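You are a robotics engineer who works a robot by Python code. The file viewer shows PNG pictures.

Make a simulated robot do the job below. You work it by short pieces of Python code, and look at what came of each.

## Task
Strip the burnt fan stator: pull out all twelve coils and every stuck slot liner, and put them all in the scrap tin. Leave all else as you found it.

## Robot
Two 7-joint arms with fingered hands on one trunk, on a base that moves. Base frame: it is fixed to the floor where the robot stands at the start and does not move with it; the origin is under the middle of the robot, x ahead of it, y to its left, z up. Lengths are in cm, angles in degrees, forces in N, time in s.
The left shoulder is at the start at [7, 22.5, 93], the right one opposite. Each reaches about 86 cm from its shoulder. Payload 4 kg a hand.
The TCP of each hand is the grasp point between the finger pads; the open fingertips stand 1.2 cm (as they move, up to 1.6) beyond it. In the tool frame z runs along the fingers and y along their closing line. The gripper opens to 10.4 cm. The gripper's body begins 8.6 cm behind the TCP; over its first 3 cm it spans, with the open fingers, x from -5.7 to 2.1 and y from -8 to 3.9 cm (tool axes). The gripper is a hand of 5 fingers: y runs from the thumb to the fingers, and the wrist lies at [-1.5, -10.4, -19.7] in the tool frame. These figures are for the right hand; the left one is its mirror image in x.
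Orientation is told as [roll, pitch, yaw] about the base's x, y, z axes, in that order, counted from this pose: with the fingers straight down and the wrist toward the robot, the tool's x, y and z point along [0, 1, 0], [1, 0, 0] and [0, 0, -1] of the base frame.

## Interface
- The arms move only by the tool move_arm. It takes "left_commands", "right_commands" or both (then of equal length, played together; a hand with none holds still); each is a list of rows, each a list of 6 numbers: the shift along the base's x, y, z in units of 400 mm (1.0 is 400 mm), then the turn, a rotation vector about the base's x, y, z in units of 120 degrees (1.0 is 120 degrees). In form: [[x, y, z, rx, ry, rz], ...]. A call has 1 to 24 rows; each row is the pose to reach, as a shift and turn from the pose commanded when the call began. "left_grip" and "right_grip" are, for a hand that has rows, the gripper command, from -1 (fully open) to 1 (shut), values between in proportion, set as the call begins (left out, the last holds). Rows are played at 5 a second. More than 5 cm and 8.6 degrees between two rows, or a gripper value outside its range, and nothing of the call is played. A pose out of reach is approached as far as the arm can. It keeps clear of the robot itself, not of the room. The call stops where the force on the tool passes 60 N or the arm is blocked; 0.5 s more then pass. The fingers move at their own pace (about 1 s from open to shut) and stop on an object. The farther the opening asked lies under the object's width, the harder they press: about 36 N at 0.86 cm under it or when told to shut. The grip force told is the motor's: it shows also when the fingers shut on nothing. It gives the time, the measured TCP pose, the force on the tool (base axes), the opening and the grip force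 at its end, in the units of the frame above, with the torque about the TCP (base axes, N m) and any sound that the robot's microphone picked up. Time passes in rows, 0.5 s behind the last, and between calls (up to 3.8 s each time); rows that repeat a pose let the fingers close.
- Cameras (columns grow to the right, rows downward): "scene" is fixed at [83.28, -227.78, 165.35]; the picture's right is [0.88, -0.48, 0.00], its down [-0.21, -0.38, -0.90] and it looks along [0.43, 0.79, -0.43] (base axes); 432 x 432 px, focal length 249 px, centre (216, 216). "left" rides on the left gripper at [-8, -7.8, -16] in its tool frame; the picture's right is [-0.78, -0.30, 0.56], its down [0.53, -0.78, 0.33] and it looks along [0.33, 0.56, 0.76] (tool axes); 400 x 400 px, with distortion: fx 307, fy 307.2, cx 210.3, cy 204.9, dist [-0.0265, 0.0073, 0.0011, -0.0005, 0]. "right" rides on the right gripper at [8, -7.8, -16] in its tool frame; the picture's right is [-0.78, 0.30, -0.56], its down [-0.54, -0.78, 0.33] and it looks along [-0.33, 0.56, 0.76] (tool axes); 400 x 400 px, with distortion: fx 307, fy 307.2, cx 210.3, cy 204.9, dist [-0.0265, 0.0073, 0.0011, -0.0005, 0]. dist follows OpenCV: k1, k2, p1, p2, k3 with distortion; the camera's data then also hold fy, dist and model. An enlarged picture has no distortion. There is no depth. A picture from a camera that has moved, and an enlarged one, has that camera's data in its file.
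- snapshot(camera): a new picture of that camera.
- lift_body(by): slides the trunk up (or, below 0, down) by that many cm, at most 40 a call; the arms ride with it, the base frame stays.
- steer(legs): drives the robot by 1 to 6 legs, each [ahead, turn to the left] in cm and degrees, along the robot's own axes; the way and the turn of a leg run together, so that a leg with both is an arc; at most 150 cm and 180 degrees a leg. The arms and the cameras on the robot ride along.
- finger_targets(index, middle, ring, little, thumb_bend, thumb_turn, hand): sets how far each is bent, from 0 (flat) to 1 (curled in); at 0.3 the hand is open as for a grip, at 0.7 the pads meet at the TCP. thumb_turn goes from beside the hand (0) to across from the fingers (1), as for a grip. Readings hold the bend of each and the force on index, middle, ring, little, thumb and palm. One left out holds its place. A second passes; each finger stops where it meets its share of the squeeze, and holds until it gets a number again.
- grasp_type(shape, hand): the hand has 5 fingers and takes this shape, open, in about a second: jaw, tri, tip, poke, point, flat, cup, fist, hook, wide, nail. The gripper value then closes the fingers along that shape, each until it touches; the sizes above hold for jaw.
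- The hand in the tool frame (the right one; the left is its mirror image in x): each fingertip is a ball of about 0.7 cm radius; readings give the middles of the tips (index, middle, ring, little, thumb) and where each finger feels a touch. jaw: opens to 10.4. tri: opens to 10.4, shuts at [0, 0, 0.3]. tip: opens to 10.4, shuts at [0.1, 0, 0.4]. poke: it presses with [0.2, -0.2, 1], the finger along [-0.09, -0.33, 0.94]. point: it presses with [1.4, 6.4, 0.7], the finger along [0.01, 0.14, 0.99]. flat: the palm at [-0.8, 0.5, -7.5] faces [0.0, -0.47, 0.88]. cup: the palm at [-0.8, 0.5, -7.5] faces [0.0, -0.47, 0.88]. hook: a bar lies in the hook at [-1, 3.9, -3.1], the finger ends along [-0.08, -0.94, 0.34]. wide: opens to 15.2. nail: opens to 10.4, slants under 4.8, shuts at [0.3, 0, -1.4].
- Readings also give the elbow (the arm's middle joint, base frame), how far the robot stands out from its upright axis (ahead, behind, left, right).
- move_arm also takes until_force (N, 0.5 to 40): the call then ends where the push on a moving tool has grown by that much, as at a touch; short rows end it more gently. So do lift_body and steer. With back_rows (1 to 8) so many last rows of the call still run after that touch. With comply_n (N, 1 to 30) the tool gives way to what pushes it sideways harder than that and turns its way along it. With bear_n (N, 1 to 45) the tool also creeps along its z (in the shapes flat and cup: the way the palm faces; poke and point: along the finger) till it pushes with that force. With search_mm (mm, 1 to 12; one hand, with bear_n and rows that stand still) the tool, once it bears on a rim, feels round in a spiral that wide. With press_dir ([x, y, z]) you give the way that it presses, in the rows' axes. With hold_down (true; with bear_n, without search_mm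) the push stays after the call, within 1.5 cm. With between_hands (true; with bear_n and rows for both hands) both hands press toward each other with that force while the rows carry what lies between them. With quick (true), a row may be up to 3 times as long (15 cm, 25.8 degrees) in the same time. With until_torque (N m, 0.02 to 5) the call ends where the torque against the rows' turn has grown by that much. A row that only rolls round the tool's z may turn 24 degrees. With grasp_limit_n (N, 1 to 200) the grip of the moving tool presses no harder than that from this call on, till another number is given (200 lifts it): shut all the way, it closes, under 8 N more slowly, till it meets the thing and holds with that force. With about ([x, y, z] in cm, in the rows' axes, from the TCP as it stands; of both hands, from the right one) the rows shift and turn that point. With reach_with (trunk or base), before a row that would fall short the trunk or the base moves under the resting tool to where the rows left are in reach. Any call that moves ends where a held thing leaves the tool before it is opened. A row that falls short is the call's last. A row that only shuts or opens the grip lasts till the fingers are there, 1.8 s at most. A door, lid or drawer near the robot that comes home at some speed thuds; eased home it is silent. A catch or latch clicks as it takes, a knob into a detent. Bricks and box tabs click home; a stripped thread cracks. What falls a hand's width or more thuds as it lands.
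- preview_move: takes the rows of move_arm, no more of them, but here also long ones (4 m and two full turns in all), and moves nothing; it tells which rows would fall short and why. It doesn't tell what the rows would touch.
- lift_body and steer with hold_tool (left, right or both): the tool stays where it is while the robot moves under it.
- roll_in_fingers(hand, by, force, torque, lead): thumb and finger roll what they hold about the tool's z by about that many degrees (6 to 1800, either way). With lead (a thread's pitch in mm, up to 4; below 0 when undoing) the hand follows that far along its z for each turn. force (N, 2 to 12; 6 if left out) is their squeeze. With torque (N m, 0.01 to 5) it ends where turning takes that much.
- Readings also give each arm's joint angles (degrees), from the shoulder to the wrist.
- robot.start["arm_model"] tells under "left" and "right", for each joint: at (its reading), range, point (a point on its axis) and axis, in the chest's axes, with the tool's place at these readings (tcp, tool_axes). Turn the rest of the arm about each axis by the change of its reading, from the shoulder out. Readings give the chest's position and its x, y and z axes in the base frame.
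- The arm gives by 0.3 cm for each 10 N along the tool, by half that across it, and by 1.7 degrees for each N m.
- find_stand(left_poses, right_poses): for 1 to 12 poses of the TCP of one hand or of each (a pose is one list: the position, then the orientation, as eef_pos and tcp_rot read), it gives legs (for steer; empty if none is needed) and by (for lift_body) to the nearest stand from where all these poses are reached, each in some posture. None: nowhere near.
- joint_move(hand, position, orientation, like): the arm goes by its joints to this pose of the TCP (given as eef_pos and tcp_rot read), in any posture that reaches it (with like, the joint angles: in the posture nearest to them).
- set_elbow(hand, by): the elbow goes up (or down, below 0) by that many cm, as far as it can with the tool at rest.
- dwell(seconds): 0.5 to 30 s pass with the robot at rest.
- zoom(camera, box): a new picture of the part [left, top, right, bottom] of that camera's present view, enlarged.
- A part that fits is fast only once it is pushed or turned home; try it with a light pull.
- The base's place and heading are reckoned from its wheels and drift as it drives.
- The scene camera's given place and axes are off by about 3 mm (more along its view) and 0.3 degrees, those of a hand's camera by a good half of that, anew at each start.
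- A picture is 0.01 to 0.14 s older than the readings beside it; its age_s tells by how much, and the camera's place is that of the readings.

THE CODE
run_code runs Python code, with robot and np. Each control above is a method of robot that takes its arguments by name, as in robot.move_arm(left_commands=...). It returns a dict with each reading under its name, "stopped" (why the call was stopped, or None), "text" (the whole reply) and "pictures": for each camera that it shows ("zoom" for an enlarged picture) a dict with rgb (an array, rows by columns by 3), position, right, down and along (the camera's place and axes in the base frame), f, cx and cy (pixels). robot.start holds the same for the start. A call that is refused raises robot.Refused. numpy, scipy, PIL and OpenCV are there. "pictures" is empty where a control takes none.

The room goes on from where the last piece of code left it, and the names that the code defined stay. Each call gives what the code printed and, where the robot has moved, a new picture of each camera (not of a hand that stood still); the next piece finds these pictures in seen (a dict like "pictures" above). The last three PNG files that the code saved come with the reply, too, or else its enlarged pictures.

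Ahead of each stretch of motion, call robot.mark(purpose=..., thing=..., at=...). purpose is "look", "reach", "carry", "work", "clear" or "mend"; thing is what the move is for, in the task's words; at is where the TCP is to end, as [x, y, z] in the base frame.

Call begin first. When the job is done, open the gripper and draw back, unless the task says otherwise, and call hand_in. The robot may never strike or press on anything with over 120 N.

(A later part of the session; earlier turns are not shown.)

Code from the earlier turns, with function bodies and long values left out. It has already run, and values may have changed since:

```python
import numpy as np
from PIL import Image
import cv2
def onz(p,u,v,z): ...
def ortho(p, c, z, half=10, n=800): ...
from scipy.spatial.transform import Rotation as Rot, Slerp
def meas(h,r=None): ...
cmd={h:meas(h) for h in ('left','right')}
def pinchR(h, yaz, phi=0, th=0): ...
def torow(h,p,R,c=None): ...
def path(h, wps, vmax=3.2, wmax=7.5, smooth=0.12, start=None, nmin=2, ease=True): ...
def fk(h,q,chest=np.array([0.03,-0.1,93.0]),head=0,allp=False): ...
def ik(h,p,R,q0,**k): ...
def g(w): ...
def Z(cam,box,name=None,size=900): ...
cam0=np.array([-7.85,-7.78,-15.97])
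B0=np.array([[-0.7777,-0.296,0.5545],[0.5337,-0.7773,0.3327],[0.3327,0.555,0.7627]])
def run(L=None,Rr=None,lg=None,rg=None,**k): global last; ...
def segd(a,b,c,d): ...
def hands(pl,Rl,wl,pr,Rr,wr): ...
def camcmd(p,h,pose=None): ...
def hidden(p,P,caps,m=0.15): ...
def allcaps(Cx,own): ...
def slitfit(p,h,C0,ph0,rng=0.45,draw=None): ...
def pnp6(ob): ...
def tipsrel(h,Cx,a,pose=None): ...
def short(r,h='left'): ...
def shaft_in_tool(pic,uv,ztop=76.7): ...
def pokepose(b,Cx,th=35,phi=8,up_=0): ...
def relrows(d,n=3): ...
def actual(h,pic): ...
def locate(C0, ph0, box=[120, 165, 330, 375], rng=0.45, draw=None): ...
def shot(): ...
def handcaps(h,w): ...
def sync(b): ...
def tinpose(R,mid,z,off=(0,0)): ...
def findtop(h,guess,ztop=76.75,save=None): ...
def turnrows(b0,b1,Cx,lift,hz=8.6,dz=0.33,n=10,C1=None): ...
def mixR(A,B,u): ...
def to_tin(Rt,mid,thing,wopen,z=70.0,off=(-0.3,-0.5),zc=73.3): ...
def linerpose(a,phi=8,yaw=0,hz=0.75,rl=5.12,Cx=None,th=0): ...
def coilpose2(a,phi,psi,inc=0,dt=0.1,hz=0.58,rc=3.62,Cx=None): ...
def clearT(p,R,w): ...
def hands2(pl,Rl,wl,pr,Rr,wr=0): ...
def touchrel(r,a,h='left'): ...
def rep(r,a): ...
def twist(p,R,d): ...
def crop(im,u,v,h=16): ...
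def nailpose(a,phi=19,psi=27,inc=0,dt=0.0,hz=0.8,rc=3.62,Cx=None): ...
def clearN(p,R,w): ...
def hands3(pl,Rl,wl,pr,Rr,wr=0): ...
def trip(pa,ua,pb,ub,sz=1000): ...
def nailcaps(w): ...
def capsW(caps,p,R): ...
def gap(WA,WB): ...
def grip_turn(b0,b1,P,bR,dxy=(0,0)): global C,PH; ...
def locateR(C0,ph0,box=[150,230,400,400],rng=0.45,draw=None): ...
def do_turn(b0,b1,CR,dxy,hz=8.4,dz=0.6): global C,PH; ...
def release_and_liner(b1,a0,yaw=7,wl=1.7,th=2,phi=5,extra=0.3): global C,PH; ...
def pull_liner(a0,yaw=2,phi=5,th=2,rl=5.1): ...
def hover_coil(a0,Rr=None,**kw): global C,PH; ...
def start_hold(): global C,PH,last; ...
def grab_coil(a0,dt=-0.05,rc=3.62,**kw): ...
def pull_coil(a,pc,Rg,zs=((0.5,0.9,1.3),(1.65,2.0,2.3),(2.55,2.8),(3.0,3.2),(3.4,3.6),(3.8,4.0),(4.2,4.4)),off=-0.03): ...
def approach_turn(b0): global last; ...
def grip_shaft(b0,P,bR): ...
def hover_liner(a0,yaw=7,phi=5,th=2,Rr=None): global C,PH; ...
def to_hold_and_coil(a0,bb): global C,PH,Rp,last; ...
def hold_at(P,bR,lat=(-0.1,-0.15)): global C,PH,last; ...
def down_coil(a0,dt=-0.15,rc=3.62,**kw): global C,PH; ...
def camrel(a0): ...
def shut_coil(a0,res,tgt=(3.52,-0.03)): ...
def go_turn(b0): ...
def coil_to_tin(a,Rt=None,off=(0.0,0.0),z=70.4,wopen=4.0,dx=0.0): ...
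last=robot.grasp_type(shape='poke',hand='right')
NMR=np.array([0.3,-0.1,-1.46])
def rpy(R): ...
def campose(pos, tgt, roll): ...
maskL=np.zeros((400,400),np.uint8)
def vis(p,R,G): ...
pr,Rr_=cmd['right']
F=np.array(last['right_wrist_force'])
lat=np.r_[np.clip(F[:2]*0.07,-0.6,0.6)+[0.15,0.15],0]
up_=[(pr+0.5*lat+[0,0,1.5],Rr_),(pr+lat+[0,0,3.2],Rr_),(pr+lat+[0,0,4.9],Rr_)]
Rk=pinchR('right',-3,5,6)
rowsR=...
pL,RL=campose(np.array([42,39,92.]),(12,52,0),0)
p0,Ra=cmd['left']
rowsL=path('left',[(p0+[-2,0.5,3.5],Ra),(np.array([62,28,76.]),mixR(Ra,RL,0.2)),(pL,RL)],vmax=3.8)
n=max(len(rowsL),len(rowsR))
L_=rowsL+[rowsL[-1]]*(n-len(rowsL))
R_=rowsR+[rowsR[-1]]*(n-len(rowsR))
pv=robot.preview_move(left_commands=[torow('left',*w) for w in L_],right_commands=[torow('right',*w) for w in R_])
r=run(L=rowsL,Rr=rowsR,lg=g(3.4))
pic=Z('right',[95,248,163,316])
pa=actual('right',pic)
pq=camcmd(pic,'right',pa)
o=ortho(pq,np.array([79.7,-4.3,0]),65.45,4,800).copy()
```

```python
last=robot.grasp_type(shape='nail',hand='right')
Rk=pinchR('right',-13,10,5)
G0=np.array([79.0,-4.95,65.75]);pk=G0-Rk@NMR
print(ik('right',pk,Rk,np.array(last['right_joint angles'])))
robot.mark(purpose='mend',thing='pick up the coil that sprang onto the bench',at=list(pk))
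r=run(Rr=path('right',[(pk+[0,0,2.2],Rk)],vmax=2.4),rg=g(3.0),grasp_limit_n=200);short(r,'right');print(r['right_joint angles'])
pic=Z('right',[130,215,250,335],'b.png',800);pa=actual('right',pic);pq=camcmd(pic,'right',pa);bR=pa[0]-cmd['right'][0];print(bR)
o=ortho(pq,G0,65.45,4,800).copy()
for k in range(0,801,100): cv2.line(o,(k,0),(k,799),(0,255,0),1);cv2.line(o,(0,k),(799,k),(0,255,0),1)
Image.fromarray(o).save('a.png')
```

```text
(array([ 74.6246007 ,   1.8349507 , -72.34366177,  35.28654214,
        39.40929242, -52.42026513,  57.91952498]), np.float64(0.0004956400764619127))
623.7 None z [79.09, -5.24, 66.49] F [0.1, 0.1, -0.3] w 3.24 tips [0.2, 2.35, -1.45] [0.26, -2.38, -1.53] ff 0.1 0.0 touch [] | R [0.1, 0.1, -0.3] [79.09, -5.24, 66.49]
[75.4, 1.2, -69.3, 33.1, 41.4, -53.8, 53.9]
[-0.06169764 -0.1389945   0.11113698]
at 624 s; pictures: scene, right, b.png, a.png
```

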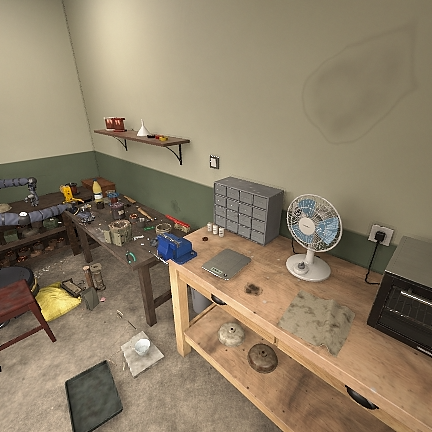

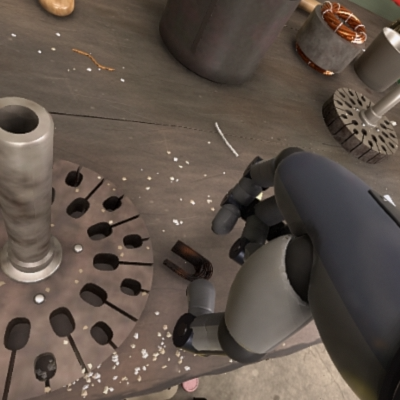

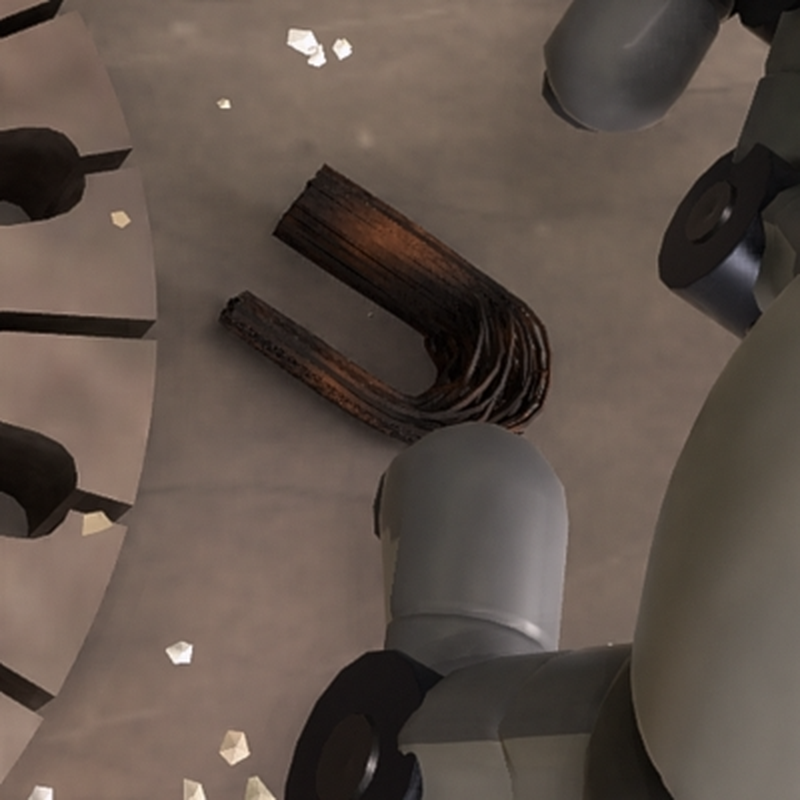

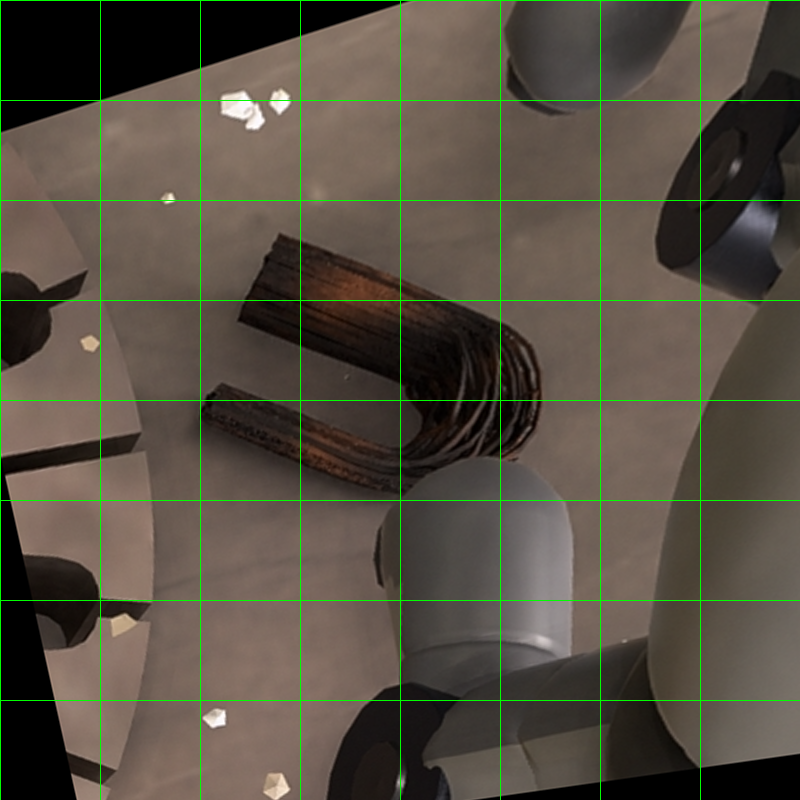

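```python
cmd['right']=(cmd['right'][0]+bR,Rk)
pk=G0+[0.15,0.2,0]-Rk@NMR
r=run(Rr=[(pk+[0,0,z],Rk) for z in (1.4,0.7,0.3,0,-0.25,-0.5)],until_force=2.5);short(r,'right')
pc_=cmd['right'][0].copy();print(pc_-pk)
if not r['stopped']: pc_=pc_
r=run(Rr=[(pc_-[0,0,0.1],Rk)]*6,rg=1,grasp_limit_n=7);short(r,'right');print(r['right_grip_force'])
Z('right',[130,215,250,335],'b.png',800);
```

```text
625.5 stopped in row 5 (right hand): the force on the tool changed by as muc z [79.41, -4.73, 64.51] F [0.4, -0.8, 2.3] w 3.0 tips [0.23, 2.21, -1.39] [0.19, -2.26, -1.48] ff 0.0 2.3 touch [[-0.26, -2.49, -0.82]] | R [0.4, -0.8, 2.3] [79.41, -4.73, 64.51]
[0.         0.         0.23552863]
627.2 None z [79.3, -4.79, 64.38] F [-0.8, 0.4, 2.0] w 1.36 tips [0.29, 1.3, -1.37] [0.31, -1.48, -1.44] ff 6.7 8.2 touch [[0.44, 0.95, -1.46], [0.12, -1.07, -1.47]] | R [-0.8, 0.4, 2.0] [79.3, -4.79, 64.38]
7.2
at 627 s; pictures: scene, right, b.png
```

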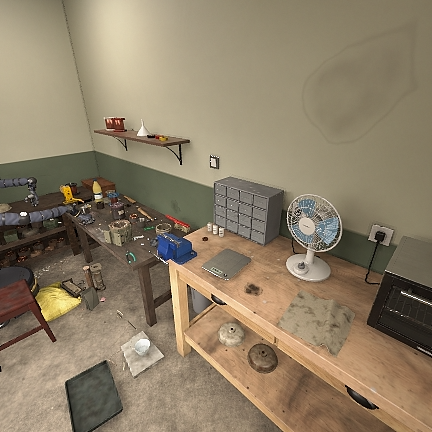

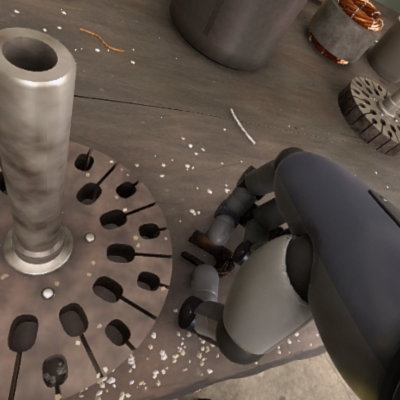

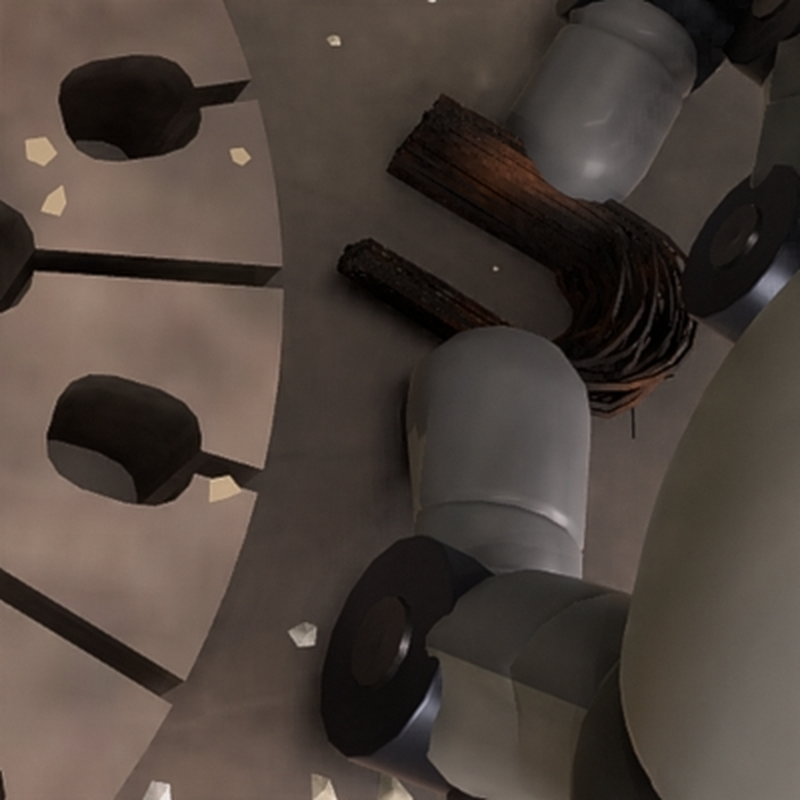

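```python
p0,Ra=cmd['right']
robot.mark(purpose='carry',thing='coil to the scrap tin',at=[76.5,22,70])
rows=[(p0+[0,0,z],Ra) for z in (0.6,1.4,2.4,4.0,6.3,9,11.5,13.5,14.7,15.1)]
r=run(Rr=rows);short(r,'right');print(r['right_joint angles'])
Z('right',[130,215,250,335],'b.png',800);Z('scene',[65,195,110,240],'c.png',800);
```

```text
629.6 None z [79.26, -4.89, 79.31] F [-0.6, -0.6, -0.2] w 1.31 tips [0.29, 1.3, -1.37] [0.31, -1.48, -1.44] ff 7.0 7.1 touch [[0.42, 0.92, -1.48], [0.23, -0.93, -1.51]] | R [-0.6, -0.6, -0.2] [79.26, -4.89, 79.31]
[86.4, 1.4, -66.5, 34.9, 47.0, -65.4, 49.9]
at 630 s; pictures: scene, right, b.png, c.png
```

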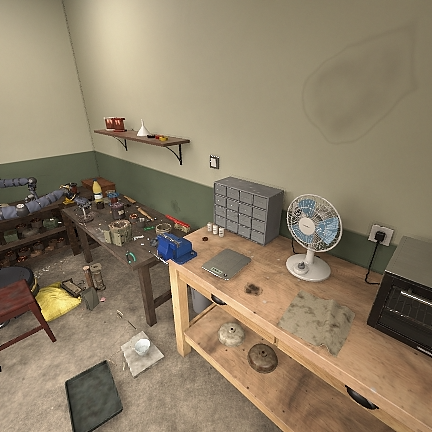

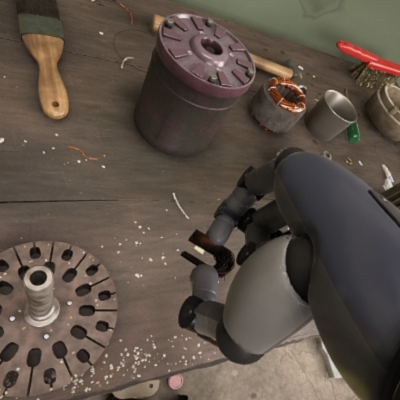

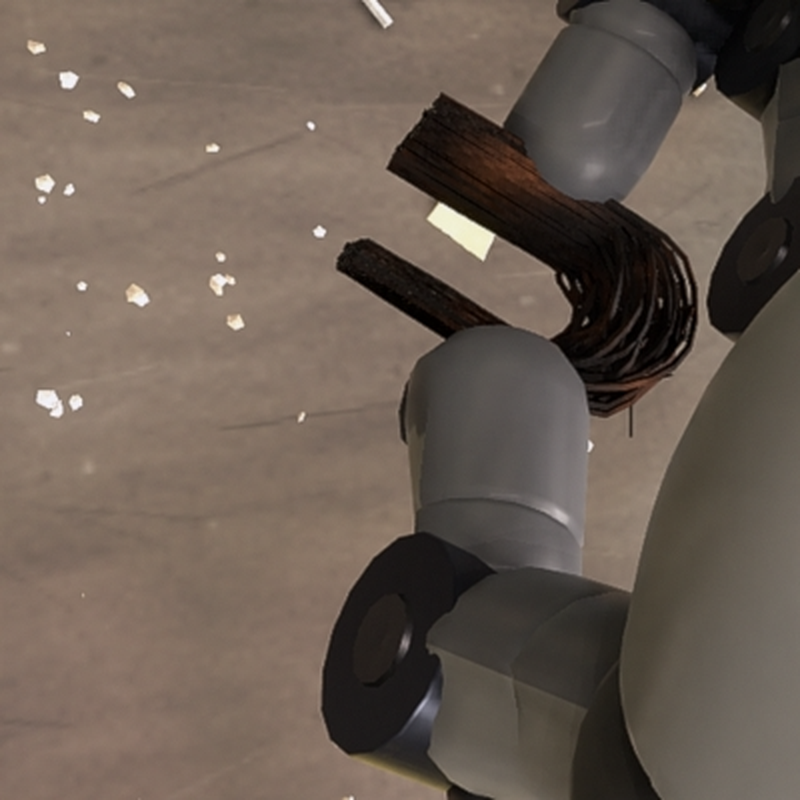

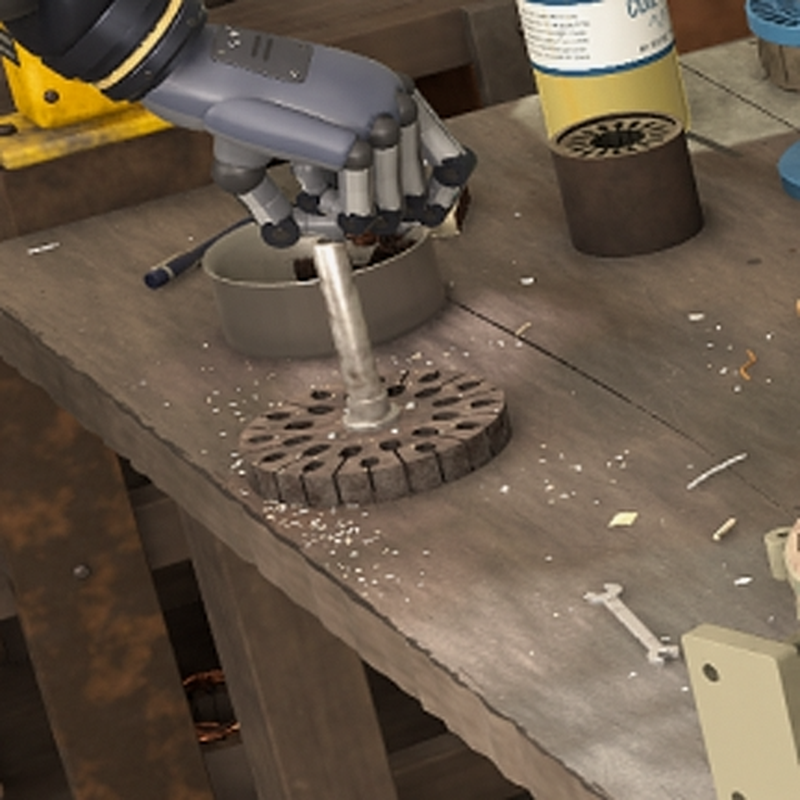

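```python
Z('right',[0,235,165,400],'c.png',1100)
r=last=robot.steer(legs=[[0,19.5]]);print(r['text'])
Z('right',[90,200,290,400],'b.png',900);
```

```text
t: 631.1
left_eef_pos: [16.62, 51.03, 75.19]
left_tcp_rot: [-12.0, 51.6, 26.9]
left_wrist_force: [-0.2, -1.6, 0.7]
left_ft_torque: [0.0, -0.03, -0.03]
left_grip_width: 3.42
left_grip_force: 0.1
left_shape: nail
left_bend: [0.69, 0.93, 0.95, 0.96, 0.48, 1.0]
left_finger forces: [0.1, 0.1, 0.0, 0.1, 0.1, 0.0]
left_fingertips: [[-0.23, 2.42, -1.39], [0.9, -0.41, -4.73], [2.53, -0.71, -5.65], [3.59, -0.76, -6.18], [-0.05, -2.44, -1.51]]
left_joint angles: [71.9, 88.0, -70.2, 103.6, 104.3, -100.6, 32.7]
left_elbow: [-9.04, 55.61, 94.21]
right_eef_pos: [76.49, 21.96, 79.25]
right_tcp_rot: [10.5, -2.3, 6.7]
right_wrist_force: [-0.1, 0.4, -0.3]
right_ft_torque: [0.04, 0.02, 0.03]
right_grip_width: 1.31
right_grip_force: 7.1
right_shape: nail
right_bend: [0.73, 1.0, 1.0, 1.0, 0.5, 1.0]
right_finger forces: [6.8, 0.0, 0.0, 0.0, 6.9, 0.1]
right_fingertips: [[0.29, 1.3, -1.37], [-0.86, -0.31, -5.92], [-2.46, -0.39, -6.45], [-3.76, -0.65, -7.05], [0.31, -1.48, -1.44]]
right_touch: [[0.42, 0.88, -1.43], -, -, -, [0.22, -1.03, -1.58]]
right_joint angles: [86.4, 1.3, -66.4, 34.8, 46.9, -65.4, 49.9]
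right_elbow: [45.0, -6.76, 93.27]
trunk travel left (down, up): [-44.1, 49.9]
robot x, y, heading: [-0.11, 0.1, 19.3]
stands out: [84.9, 27.0, 61.3, 30.8]
chest position: [0.06, -0.05, 94.65]
chest axes: [[0.9417, 0.3365, -0.0004], [-0.3365, 0.9417, 0.0004], [0.0005, -0.0003, 1.0]]
at 631 s; pictures: scene, right, left, c.png, b.png
```

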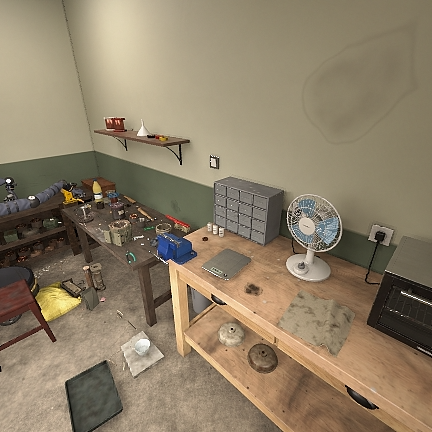

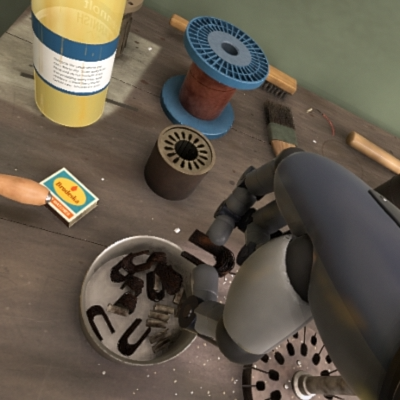

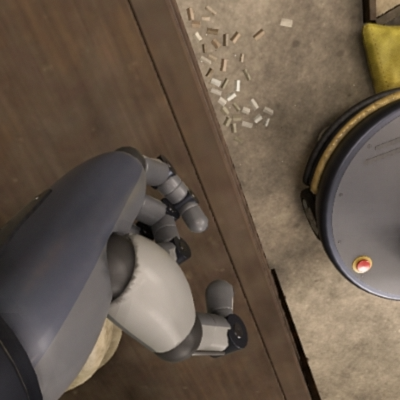

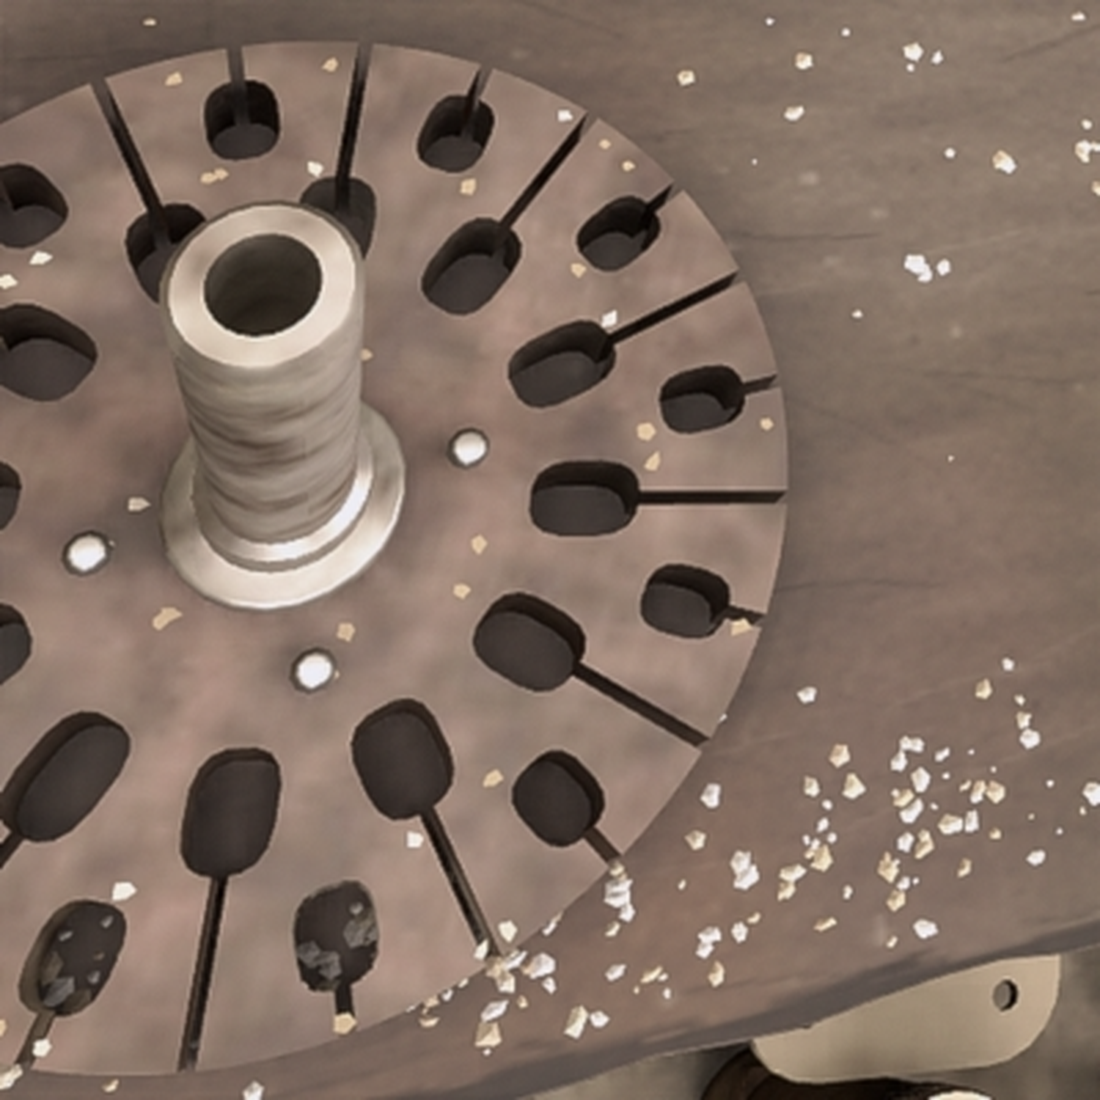

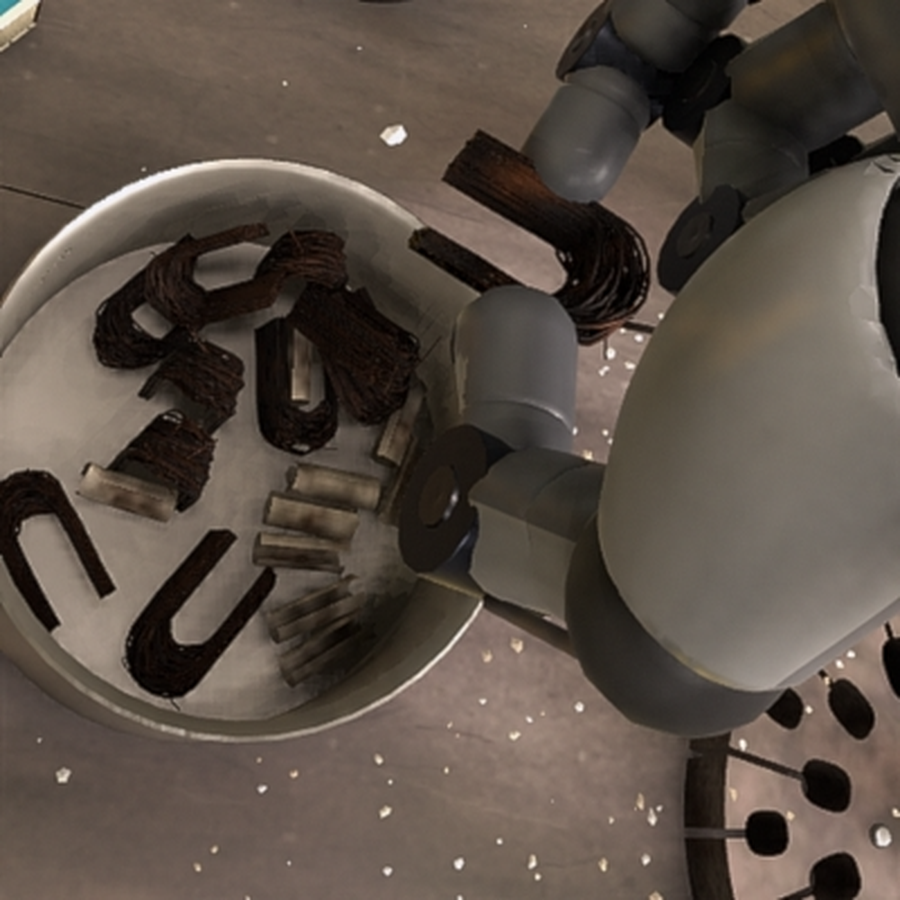

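```python
cmd['right']=meas('right');cmd['left']=meas('left');p0,Ra=cmd['right']
pt=np.array([76.5,22.4,69.0])
r=run(Rr=path('right',[(pt,Ra)],vmax=2.6));short(r,'right')
robot.mark(purpose='clear',thing='let the coil go',at=list(pt+[0,0,1]))
r=run(Rr=[(pt,Ra),(pt,Ra),(pt+[0,0,0.4],Ra)],rg=g(2.9));short(r,'right')
Z('right',[90,150,330,390],'b.png',900);
```

```text
632.6 None z [76.34, 22.49, 69.13] F [-0.2, 0.2, 0.0] w 1.31 tips [0.29, 1.3, -1.37] [0.31, -1.48, -1.44] ff 6.7 6.9 touch [[0.41, 0.92, -1.52], [0.16, -1.06, -1.5]] | R [-0.2, 0.2, 0.0] [76.34, 22.49, 69.13]
634.4 None z [76.42, 22.54, 69.47] F [-0.4, 0.3, 0.2] w 2.82 tips [0.19, 2.11, -1.34] [0.2, -2.19, -1.52] ff 0.0 0.0 touch [] | R [-0.4, 0.3, 0.2] [76.42, 22.54, 69.47]
at 634 s; pictures: scene, right, b.png
```

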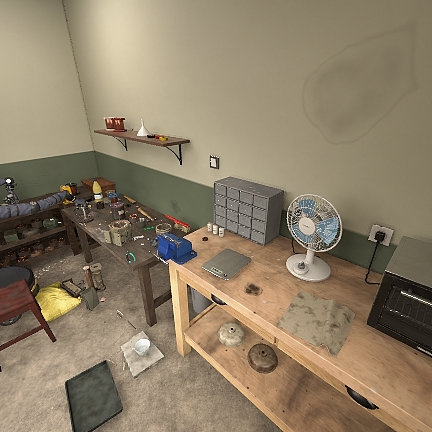

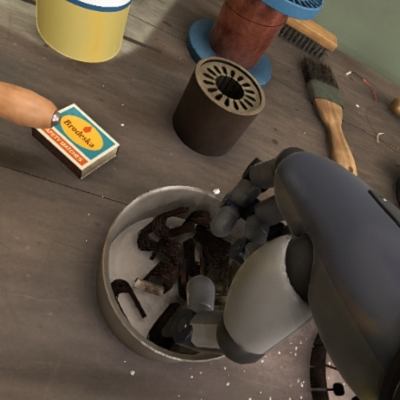

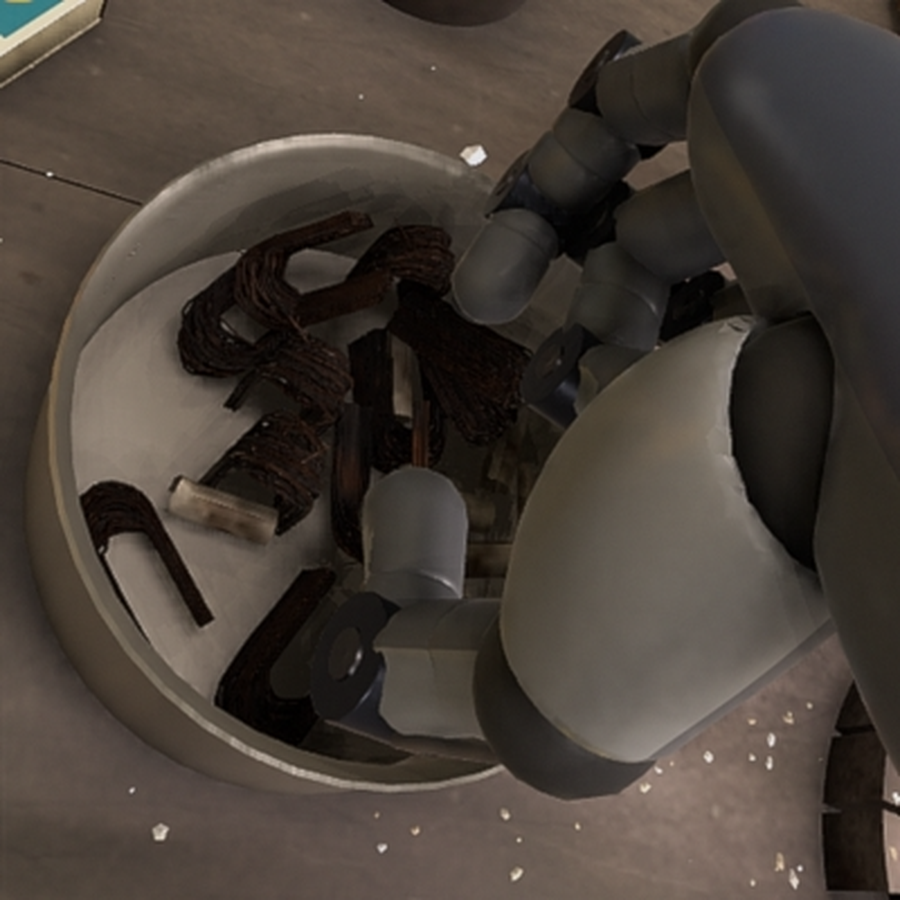

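```python
Z('left',[240,240,400,400],'a.png',900);Z('left',[170,0,400,230],'b.png',900);
pl=robot.snapshot(camera='left')['pictures']['left']
for uv in ((399,399),(320,399),(399,300),(275,270),(185,0),(399,0)): print(uv,onz(pl,*uv,0).round(0))
for uv in ((310,399),(180,0)): print('edge',uv,onz(pl,*uv,62).round(0))
```

```text
(399, 399) [-95. -23.   0.]
(320, 399) [-93.  10.   0.]
(399, 300) [-45. -14.   0.]
(275, 270) [-31.  31.   0.]
(185, 0) [50. 57.  0.]
(399, 0) [49.  2.  0.]
edge (310, 399) [-13.  39.  62.]
edge (180, 0) [34. 54. 62.]
at 634 s; pictures: a.png, b.png
```

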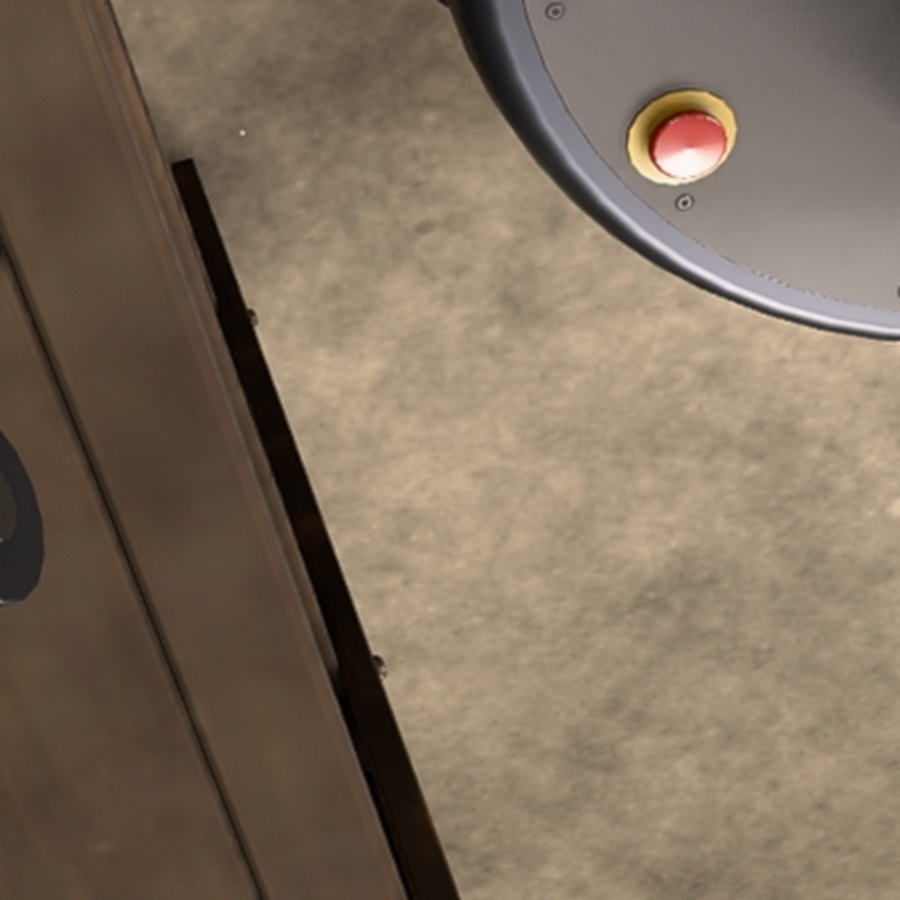

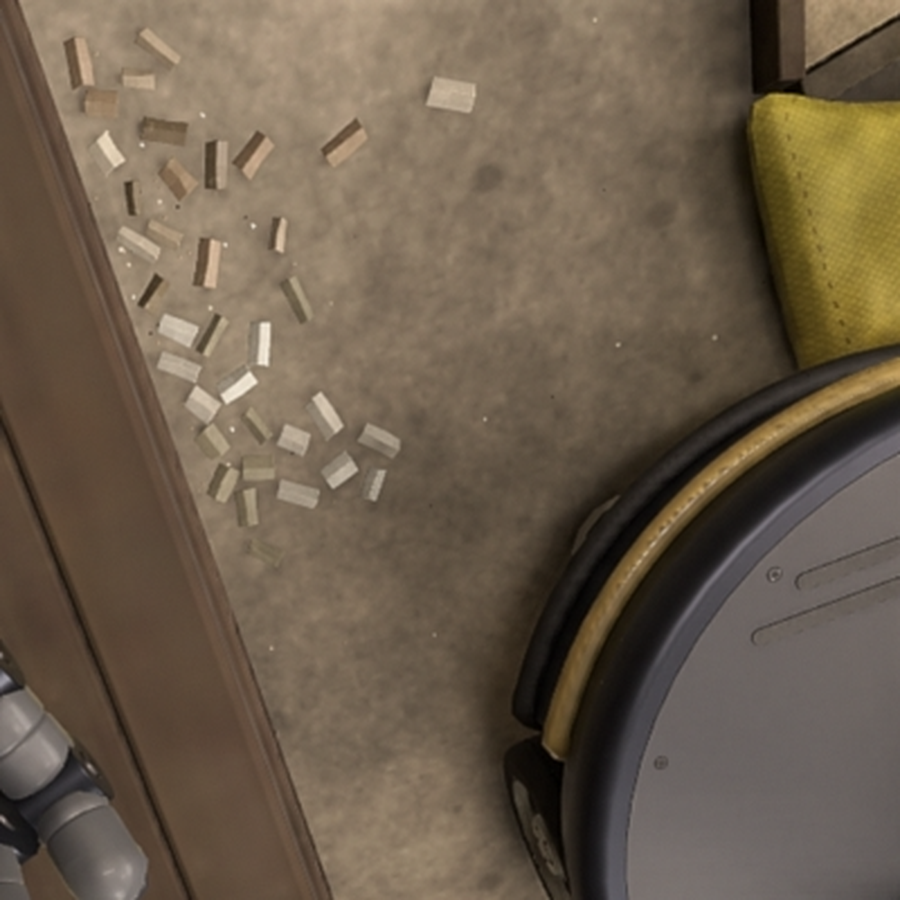

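```python
SX=np.array([-1,1,1.]);BR=(B0*SX)*np.array([[-1],[1],[1]]);camR=cam0*SX
maskR=maskL[:,::-1].copy();maskR=np.roll(maskR,20,1);maskR[:,:20]=0
def camposeH(h,pos,tgt,roll):
    B,c0=(B0,cam0) if h=='left' else (BR,camR)
    pos=np.array(pos,float);al=np.array(tgt,float)-pos;al/=np.linalg.norm(al)
    Rn=pinchR(h,0,0,0);a0_=Rn@B[2];rv=np.cross(a0_,al);ang=np.arctan2(np.linalg.norm(rv),a0_@al)
    R=Rot.from_rotvec(al*np.radians(roll)).as_matrix()@Rot.from_rotvec(rv/np.linalg.norm(rv)*ang).as_matrix()@Rn
    return pos-R@c0,R
def visH(h,p,R,G):
    B,c0,M=(B0,cam0,maskL) if h=='left' else (BR,camR,maskR)
    d=(G-(p+R@c0))@R@B.T;u=210+307*d[:,0]/d[:,2];v=205+307*d[:,1]/d[:,2]
    ok=(d[:,2]>0)&(u>2)&(u<397)&(v>2)&(v<397);ok[ok]=M[v[ok].astype(int),u[ok].astype(int)]==0
    return ok
def KW(r=None):
    r=r or last;hd=r['robot x, y, heading'][2];return dict(chest=np.array(r['chest position'])-[0,0,0.0],head=hd)
print(fk('right',np.array(last['right_joint angles']),**KW())[0],last['right_eef_pos'])
gx,gy=np.meshgrid(np.arange(15,85,3.),np.arange(-50,35,3.));G=np.stack([gx.ravel(),gy.ravel(),0*gx.ravel()],1);G=G[np.hypot(G[:,0],G[:,1])>27]
Wt=np.exp(-((G[:,0]-48)**2+(G[:,1]+0)**2)/2/30**2)
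q0=np.array(last['right_joint angles']);out=[]
for pos in ((52,5,85),(50,-3,85)):
  for tx in (30,40,50,60):
    for ty in (-30,-20,-10,0,10,20):
        for roll in (-60,-30,0,30,60):
            p,R=camposeH('right',pos,(tx,ty,0),roll);sc=(visH('right',p,R,G)*Wt).sum()/Wt.sum();out.append((sc,pos,tx,ty,roll))
out.sort(reverse=True)
for sc,pos,tx,ty,roll in out[:14]:
    p,R=camposeH('right',pos,(tx,ty,0),roll);q,e=ik('right',p,R,q0,**KW());print(round(sc,2),pos,tx,ty,roll,p.round(0),q.round(0),round(e,2))
```

```text
[76.67602248 21.87243771 69.65256106] [76.42, 22.54, 69.47]
0.88 (52, 5, 85) 30 0 60 [45.  6. 67.] [  49.   32.  -53.  119.   59. -113.  158.] 0.0
0.88 (52, 5, 85) 30 -10 60 [45.  4. 67.] [  56.   34.  -61.  118.   64. -114.  162.] 0.0
0.87 (50, -3, 85) 30 -10 60 [43. -2. 67.] [ 57.  53. -65. 131.  68. -99. 161.] 0.0
0.87 (50, -3, 85) 30 0 60 [43. -0. 67.] [ 54.  54. -63. 131.  67. -92. 159.] 0.0
0.84 (52, 5, 85) 30 -20 30 [44.  1. 68.] [  66.   45.  -71.  118.   76. -102.  133.] 0.0
0.84 (52, 5, 85) 30 -10 30 [44.  3. 67.] [ 64.  46. -69. 118.  75. -96. 130.] 0.0
0.84 (52, 5, 85) 30 -20 60 [45.  2. 67.] [  65.   36.  -71.  118.   69. -114.  167.] 0.0
0.84 (50, -3, 85) 30 -20 30 [42. -6. 67.] [ 64.  63. -72. 129.  77. -91. 126.] 0.0
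0.83 (50, -3, 85) 30 -20 60 [43. -4. 67.] [  59.   52.  -67.  131.   68. -106.  162.] 0.0
0.83 (52, 5, 85) 30 10 60 [45.  8. 67.] [  47.   33.  -51.  120.   59. -106.  156.] 0.0
0.83 (50, -3, 85) 30 -10 30 [42. -4. 67.] [ 62.  63. -71. 128.  78. -83. 123.] 0.0
0.83 (50, -3, 85) 60 -20 -60 [ 51. -10.  67.] [ 68.  51. -70.  97.  84. -96.  12.] 0.0
0.83 (52, 5, 85) 60 -20 -60 [53. -4. 68.] [  71.   38.  -71.   86.   81. -102.   18.] 0.0
0.83 (50, -3, 85) 40 -10 60 [45. -2. 66.] [  49.   52.  -58.  131.   58. -102.  155.] 0.0
at 634 s; pictures: none, as the robot has not moved
```

```python
pR,RR=camposeH('right',(52,4,85),(35,-12,0),30);p0,Ra=cmd['right']
rowsR=path('right',[(p0+[-1.5,0,4.0],Ra),(np.array([63,18,73.5]),mixR(Ra,RR,0.25)),(pR,RR)],vmax=3.8)
pv=robot.preview_move(right_commands=[torow('right',*w) for w in rowsR]);print(len(rowsR),pv['text'][:100])
robot.mark(purpose='look',thing='the coil that fell to the floor',at=list(pR))
r=run(Rr=rowsR);short(r,'right');print(r['right_joint angles'])
Z('right',[0,0,200,200],'a.png',1000);Z('right',[0,200,200,400],'b.png',1000);Z('right',[200,0,400,200],'c.png',1000);
```

```text
13 every row is in reach
right fingertips at the last pose, as now bent (base frame): [[46.9, 0.0, 66.9
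637.4 None z [44.92, 1.68, 67.13] F [-0.3, 0.9, -0.1] w 2.82 tips [0.19, 2.11, -1.34] [0.2, -2.19, -1.52] ff 0.0 0.0 touch [] | R [-0.3, 0.9, -0.1] [44.92, 1.68, 67.13]
[56.2, 45.9, -60.3, 120.1, 69.2, -100.9, 127.0]
at 637 s; pictures: scene, right, a.png, b.png, c.png
```

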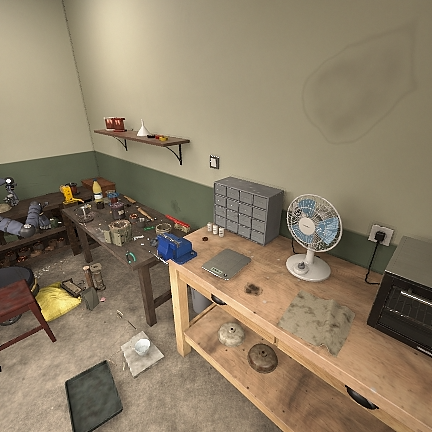

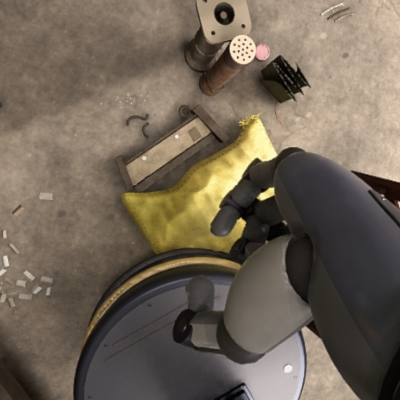

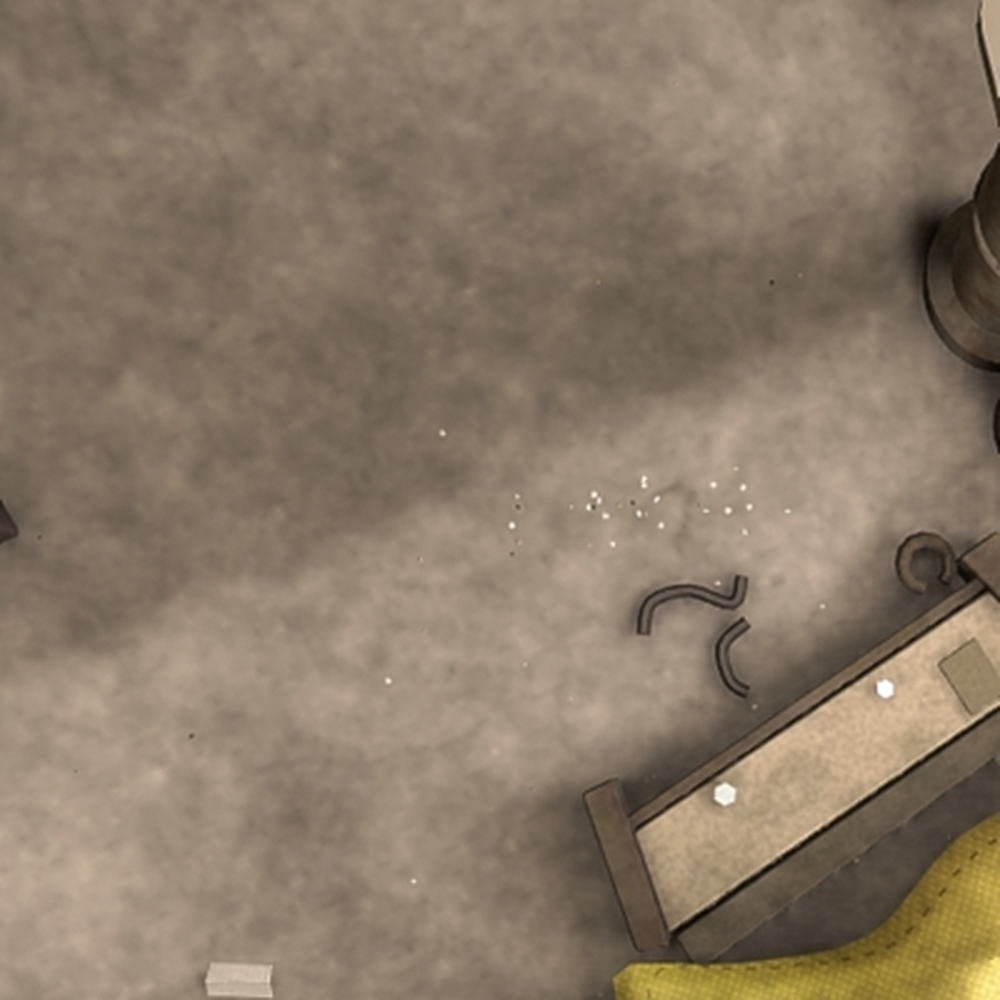

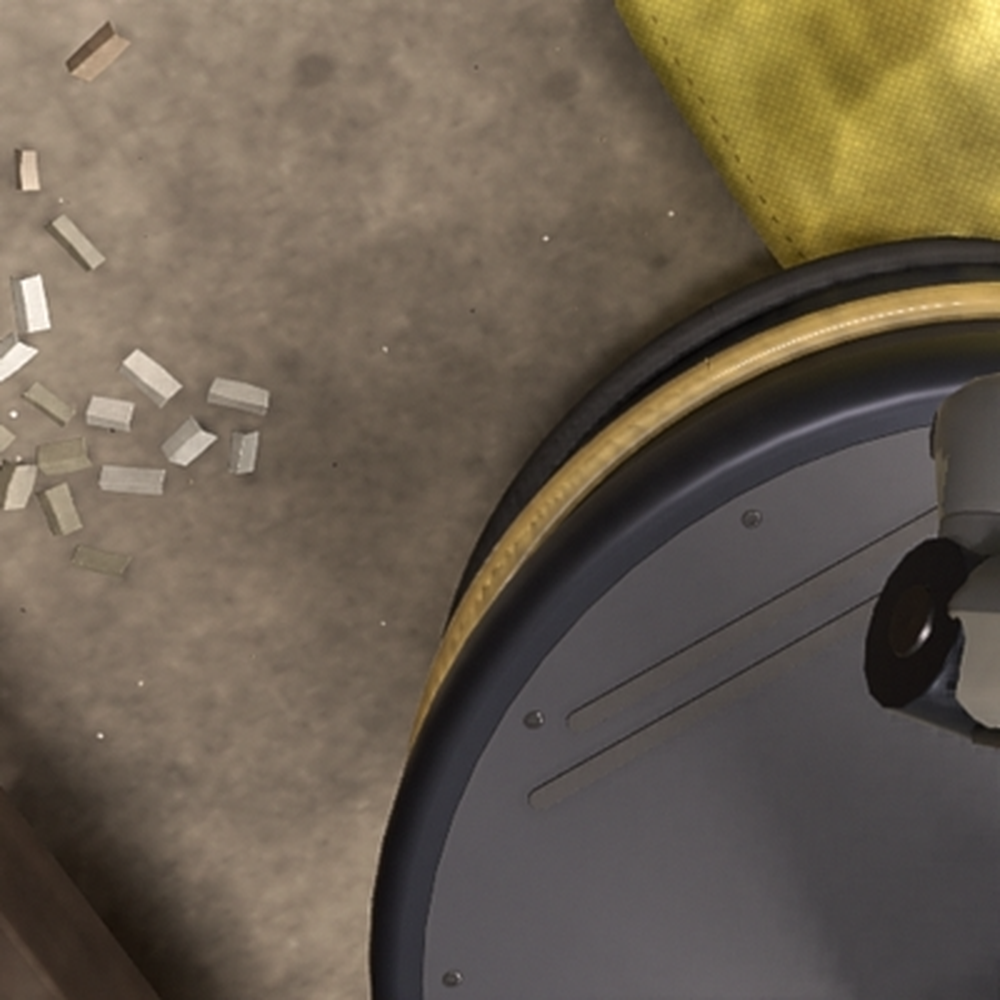

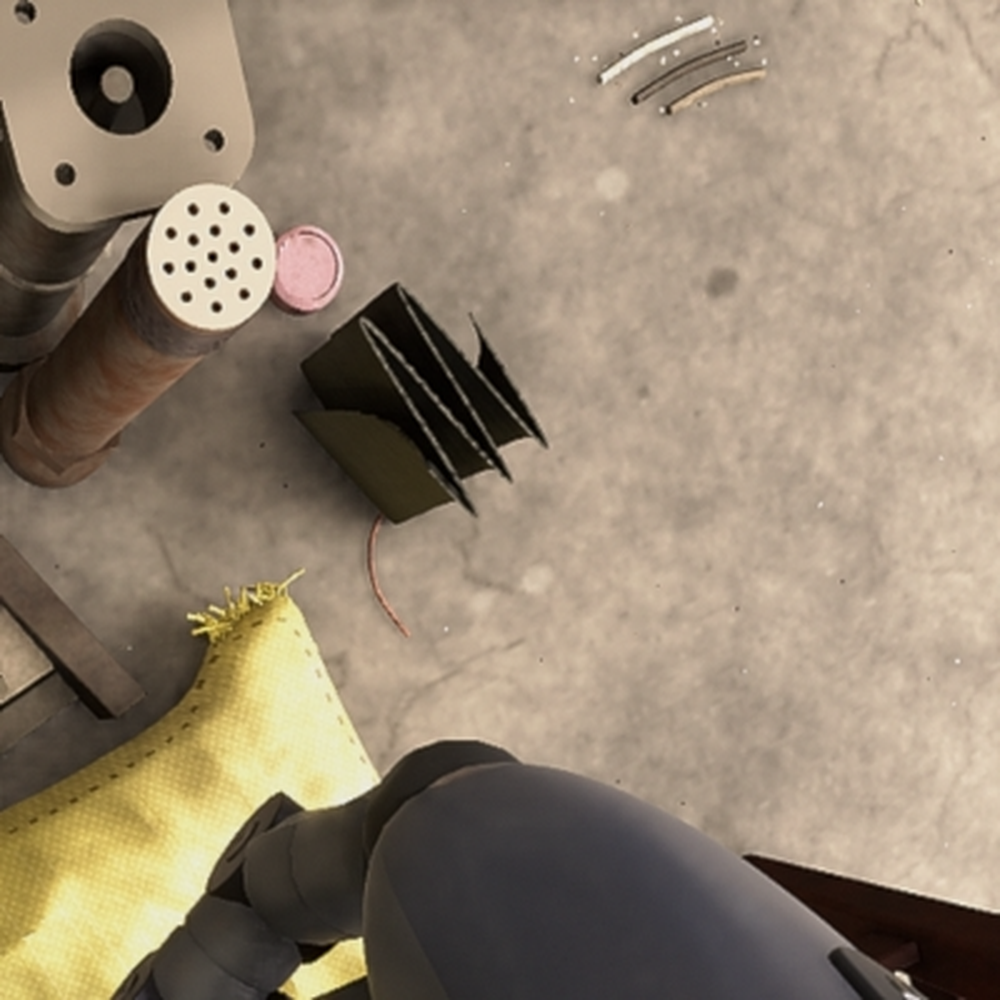

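```python
Z('right',[160,240,400,400],'a.png',1000);Z('right',[100,90,290,280],'b.png',1100)
qL0=np.array(last['left_joint angles']);qR1=np.array(last['right_joint angles'])
for pos in ((-5,42,100),(5,45,100),(-15,38,100)):
    for tgt in ((-90,10,0),(-130,10,0)):
        for roll in (-60,-30,0,30,60,90):
            p,R=camposeH('left',pos,tgt,roll);q,e=ik('left',p,R,qL0,**KW())
            if e<0.05: print(pos,tgt,roll,p.round(0),q.round(0),round(e,2),'right',(R@B0[0]).round(2),'up',(-R@B0[1]).round(2))
```

```text
(-5, 42, 100) (-90, 10, 0) 30 [-19.  40.  87.] [  49.  143.  -75.  136.  117. -114.  -41.] 0.0 right [-0.58 -0.49  0.65] up [ 0.52 -0.84 -0.17]
(-5, 42, 100) (-90, 10, 0) 60 [-18.  41.  86.] [  44.  138.  -72.  142.  115. -114.  -61.] 0.0 right [-0.76 -0.    0.65] up [ 0.16 -0.97  0.18]
(-5, 42, 100) (-130, 10, 0) 60 [-21.  42.  88.] [  35.  141.  -73.  141.  110. -114.  -59.] 0.0 right [-0.61 -0.06  0.79] up [ 0.19 -0.98  0.07]
(5, 45, 100) (-90, 10, 0) -30 [-10.  40.  89.] [  53.  141.  -61.  129.  129. -114.   22.] 0.0 right [ 0.17 -0.97  0.18] up [ 0.72  0.   -0.69]
(5, 45, 100) (-90, 10, 0) 0 [-10.  42.  89.] [  43.  134.  -60.  126.  131. -114.   -4.] 0.0 right [-0.21 -0.84  0.5 ] up [ 0.71 -0.48 -0.51]
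(5, 45, 100) (-90, 10, 0) 30 [-10.  43.  88.] [  32.  128.  -55.  128.  131. -114.  -28.] 0.0 right [-0.54 -0.49  0.69] up [ 0.51 -0.84 -0.19]
(5, 45, 100) (-90, 10, 0) 60 [-9. 44. 86.] [  22.  123.  -46.  132.  130. -114.  -50.] 0.0 right [-0.72 -0.    0.69] up [ 0.17 -0.97  0.18]
(5, 45, 100) (-90, 10, 0) 90 [-7. 43. 85.] [  14.  121.  -35.  138.  129. -114.  -71.] 0.0 right [-0.71  0.48  0.51] up [-0.22 -0.84  0.5 ]
(5, 45, 100) (-130, 10, 0) 0 [-12.  42.  91.] [  32.  140.  -57.  126.  129. -114.   -5.] 0.0 right [-0.12 -0.88  0.47] up [ 0.61 -0.44 -0.66]
(5, 45, 100) (-130, 10, 0) 30 [-12.  44.  90.] [  22.  134.  -53.  127.  129. -114.  -29.] 0.0 right [-0.41 -0.54  0.74] up [ 0.46 -0.82 -0.34]
(5, 45, 100) (-130, 10, 0) 60 [-11.  44.  89.] [  12.  130.  -46.  132.  128. -114.  -51.] 0.0 right [-0.58 -0.06  0.81] up [ 0.2  -0.98  0.07]
(5, 45, 100) (-130, 10, 0) 90 [-10.  44.  88.] [   6.  128.  -37.  139.  127. -114.  -72.] 0.0 right [-0.61  0.44  0.66] up [-0.12 -0.88  0.47]
at 637 s; pictures: a.png, b.png
```

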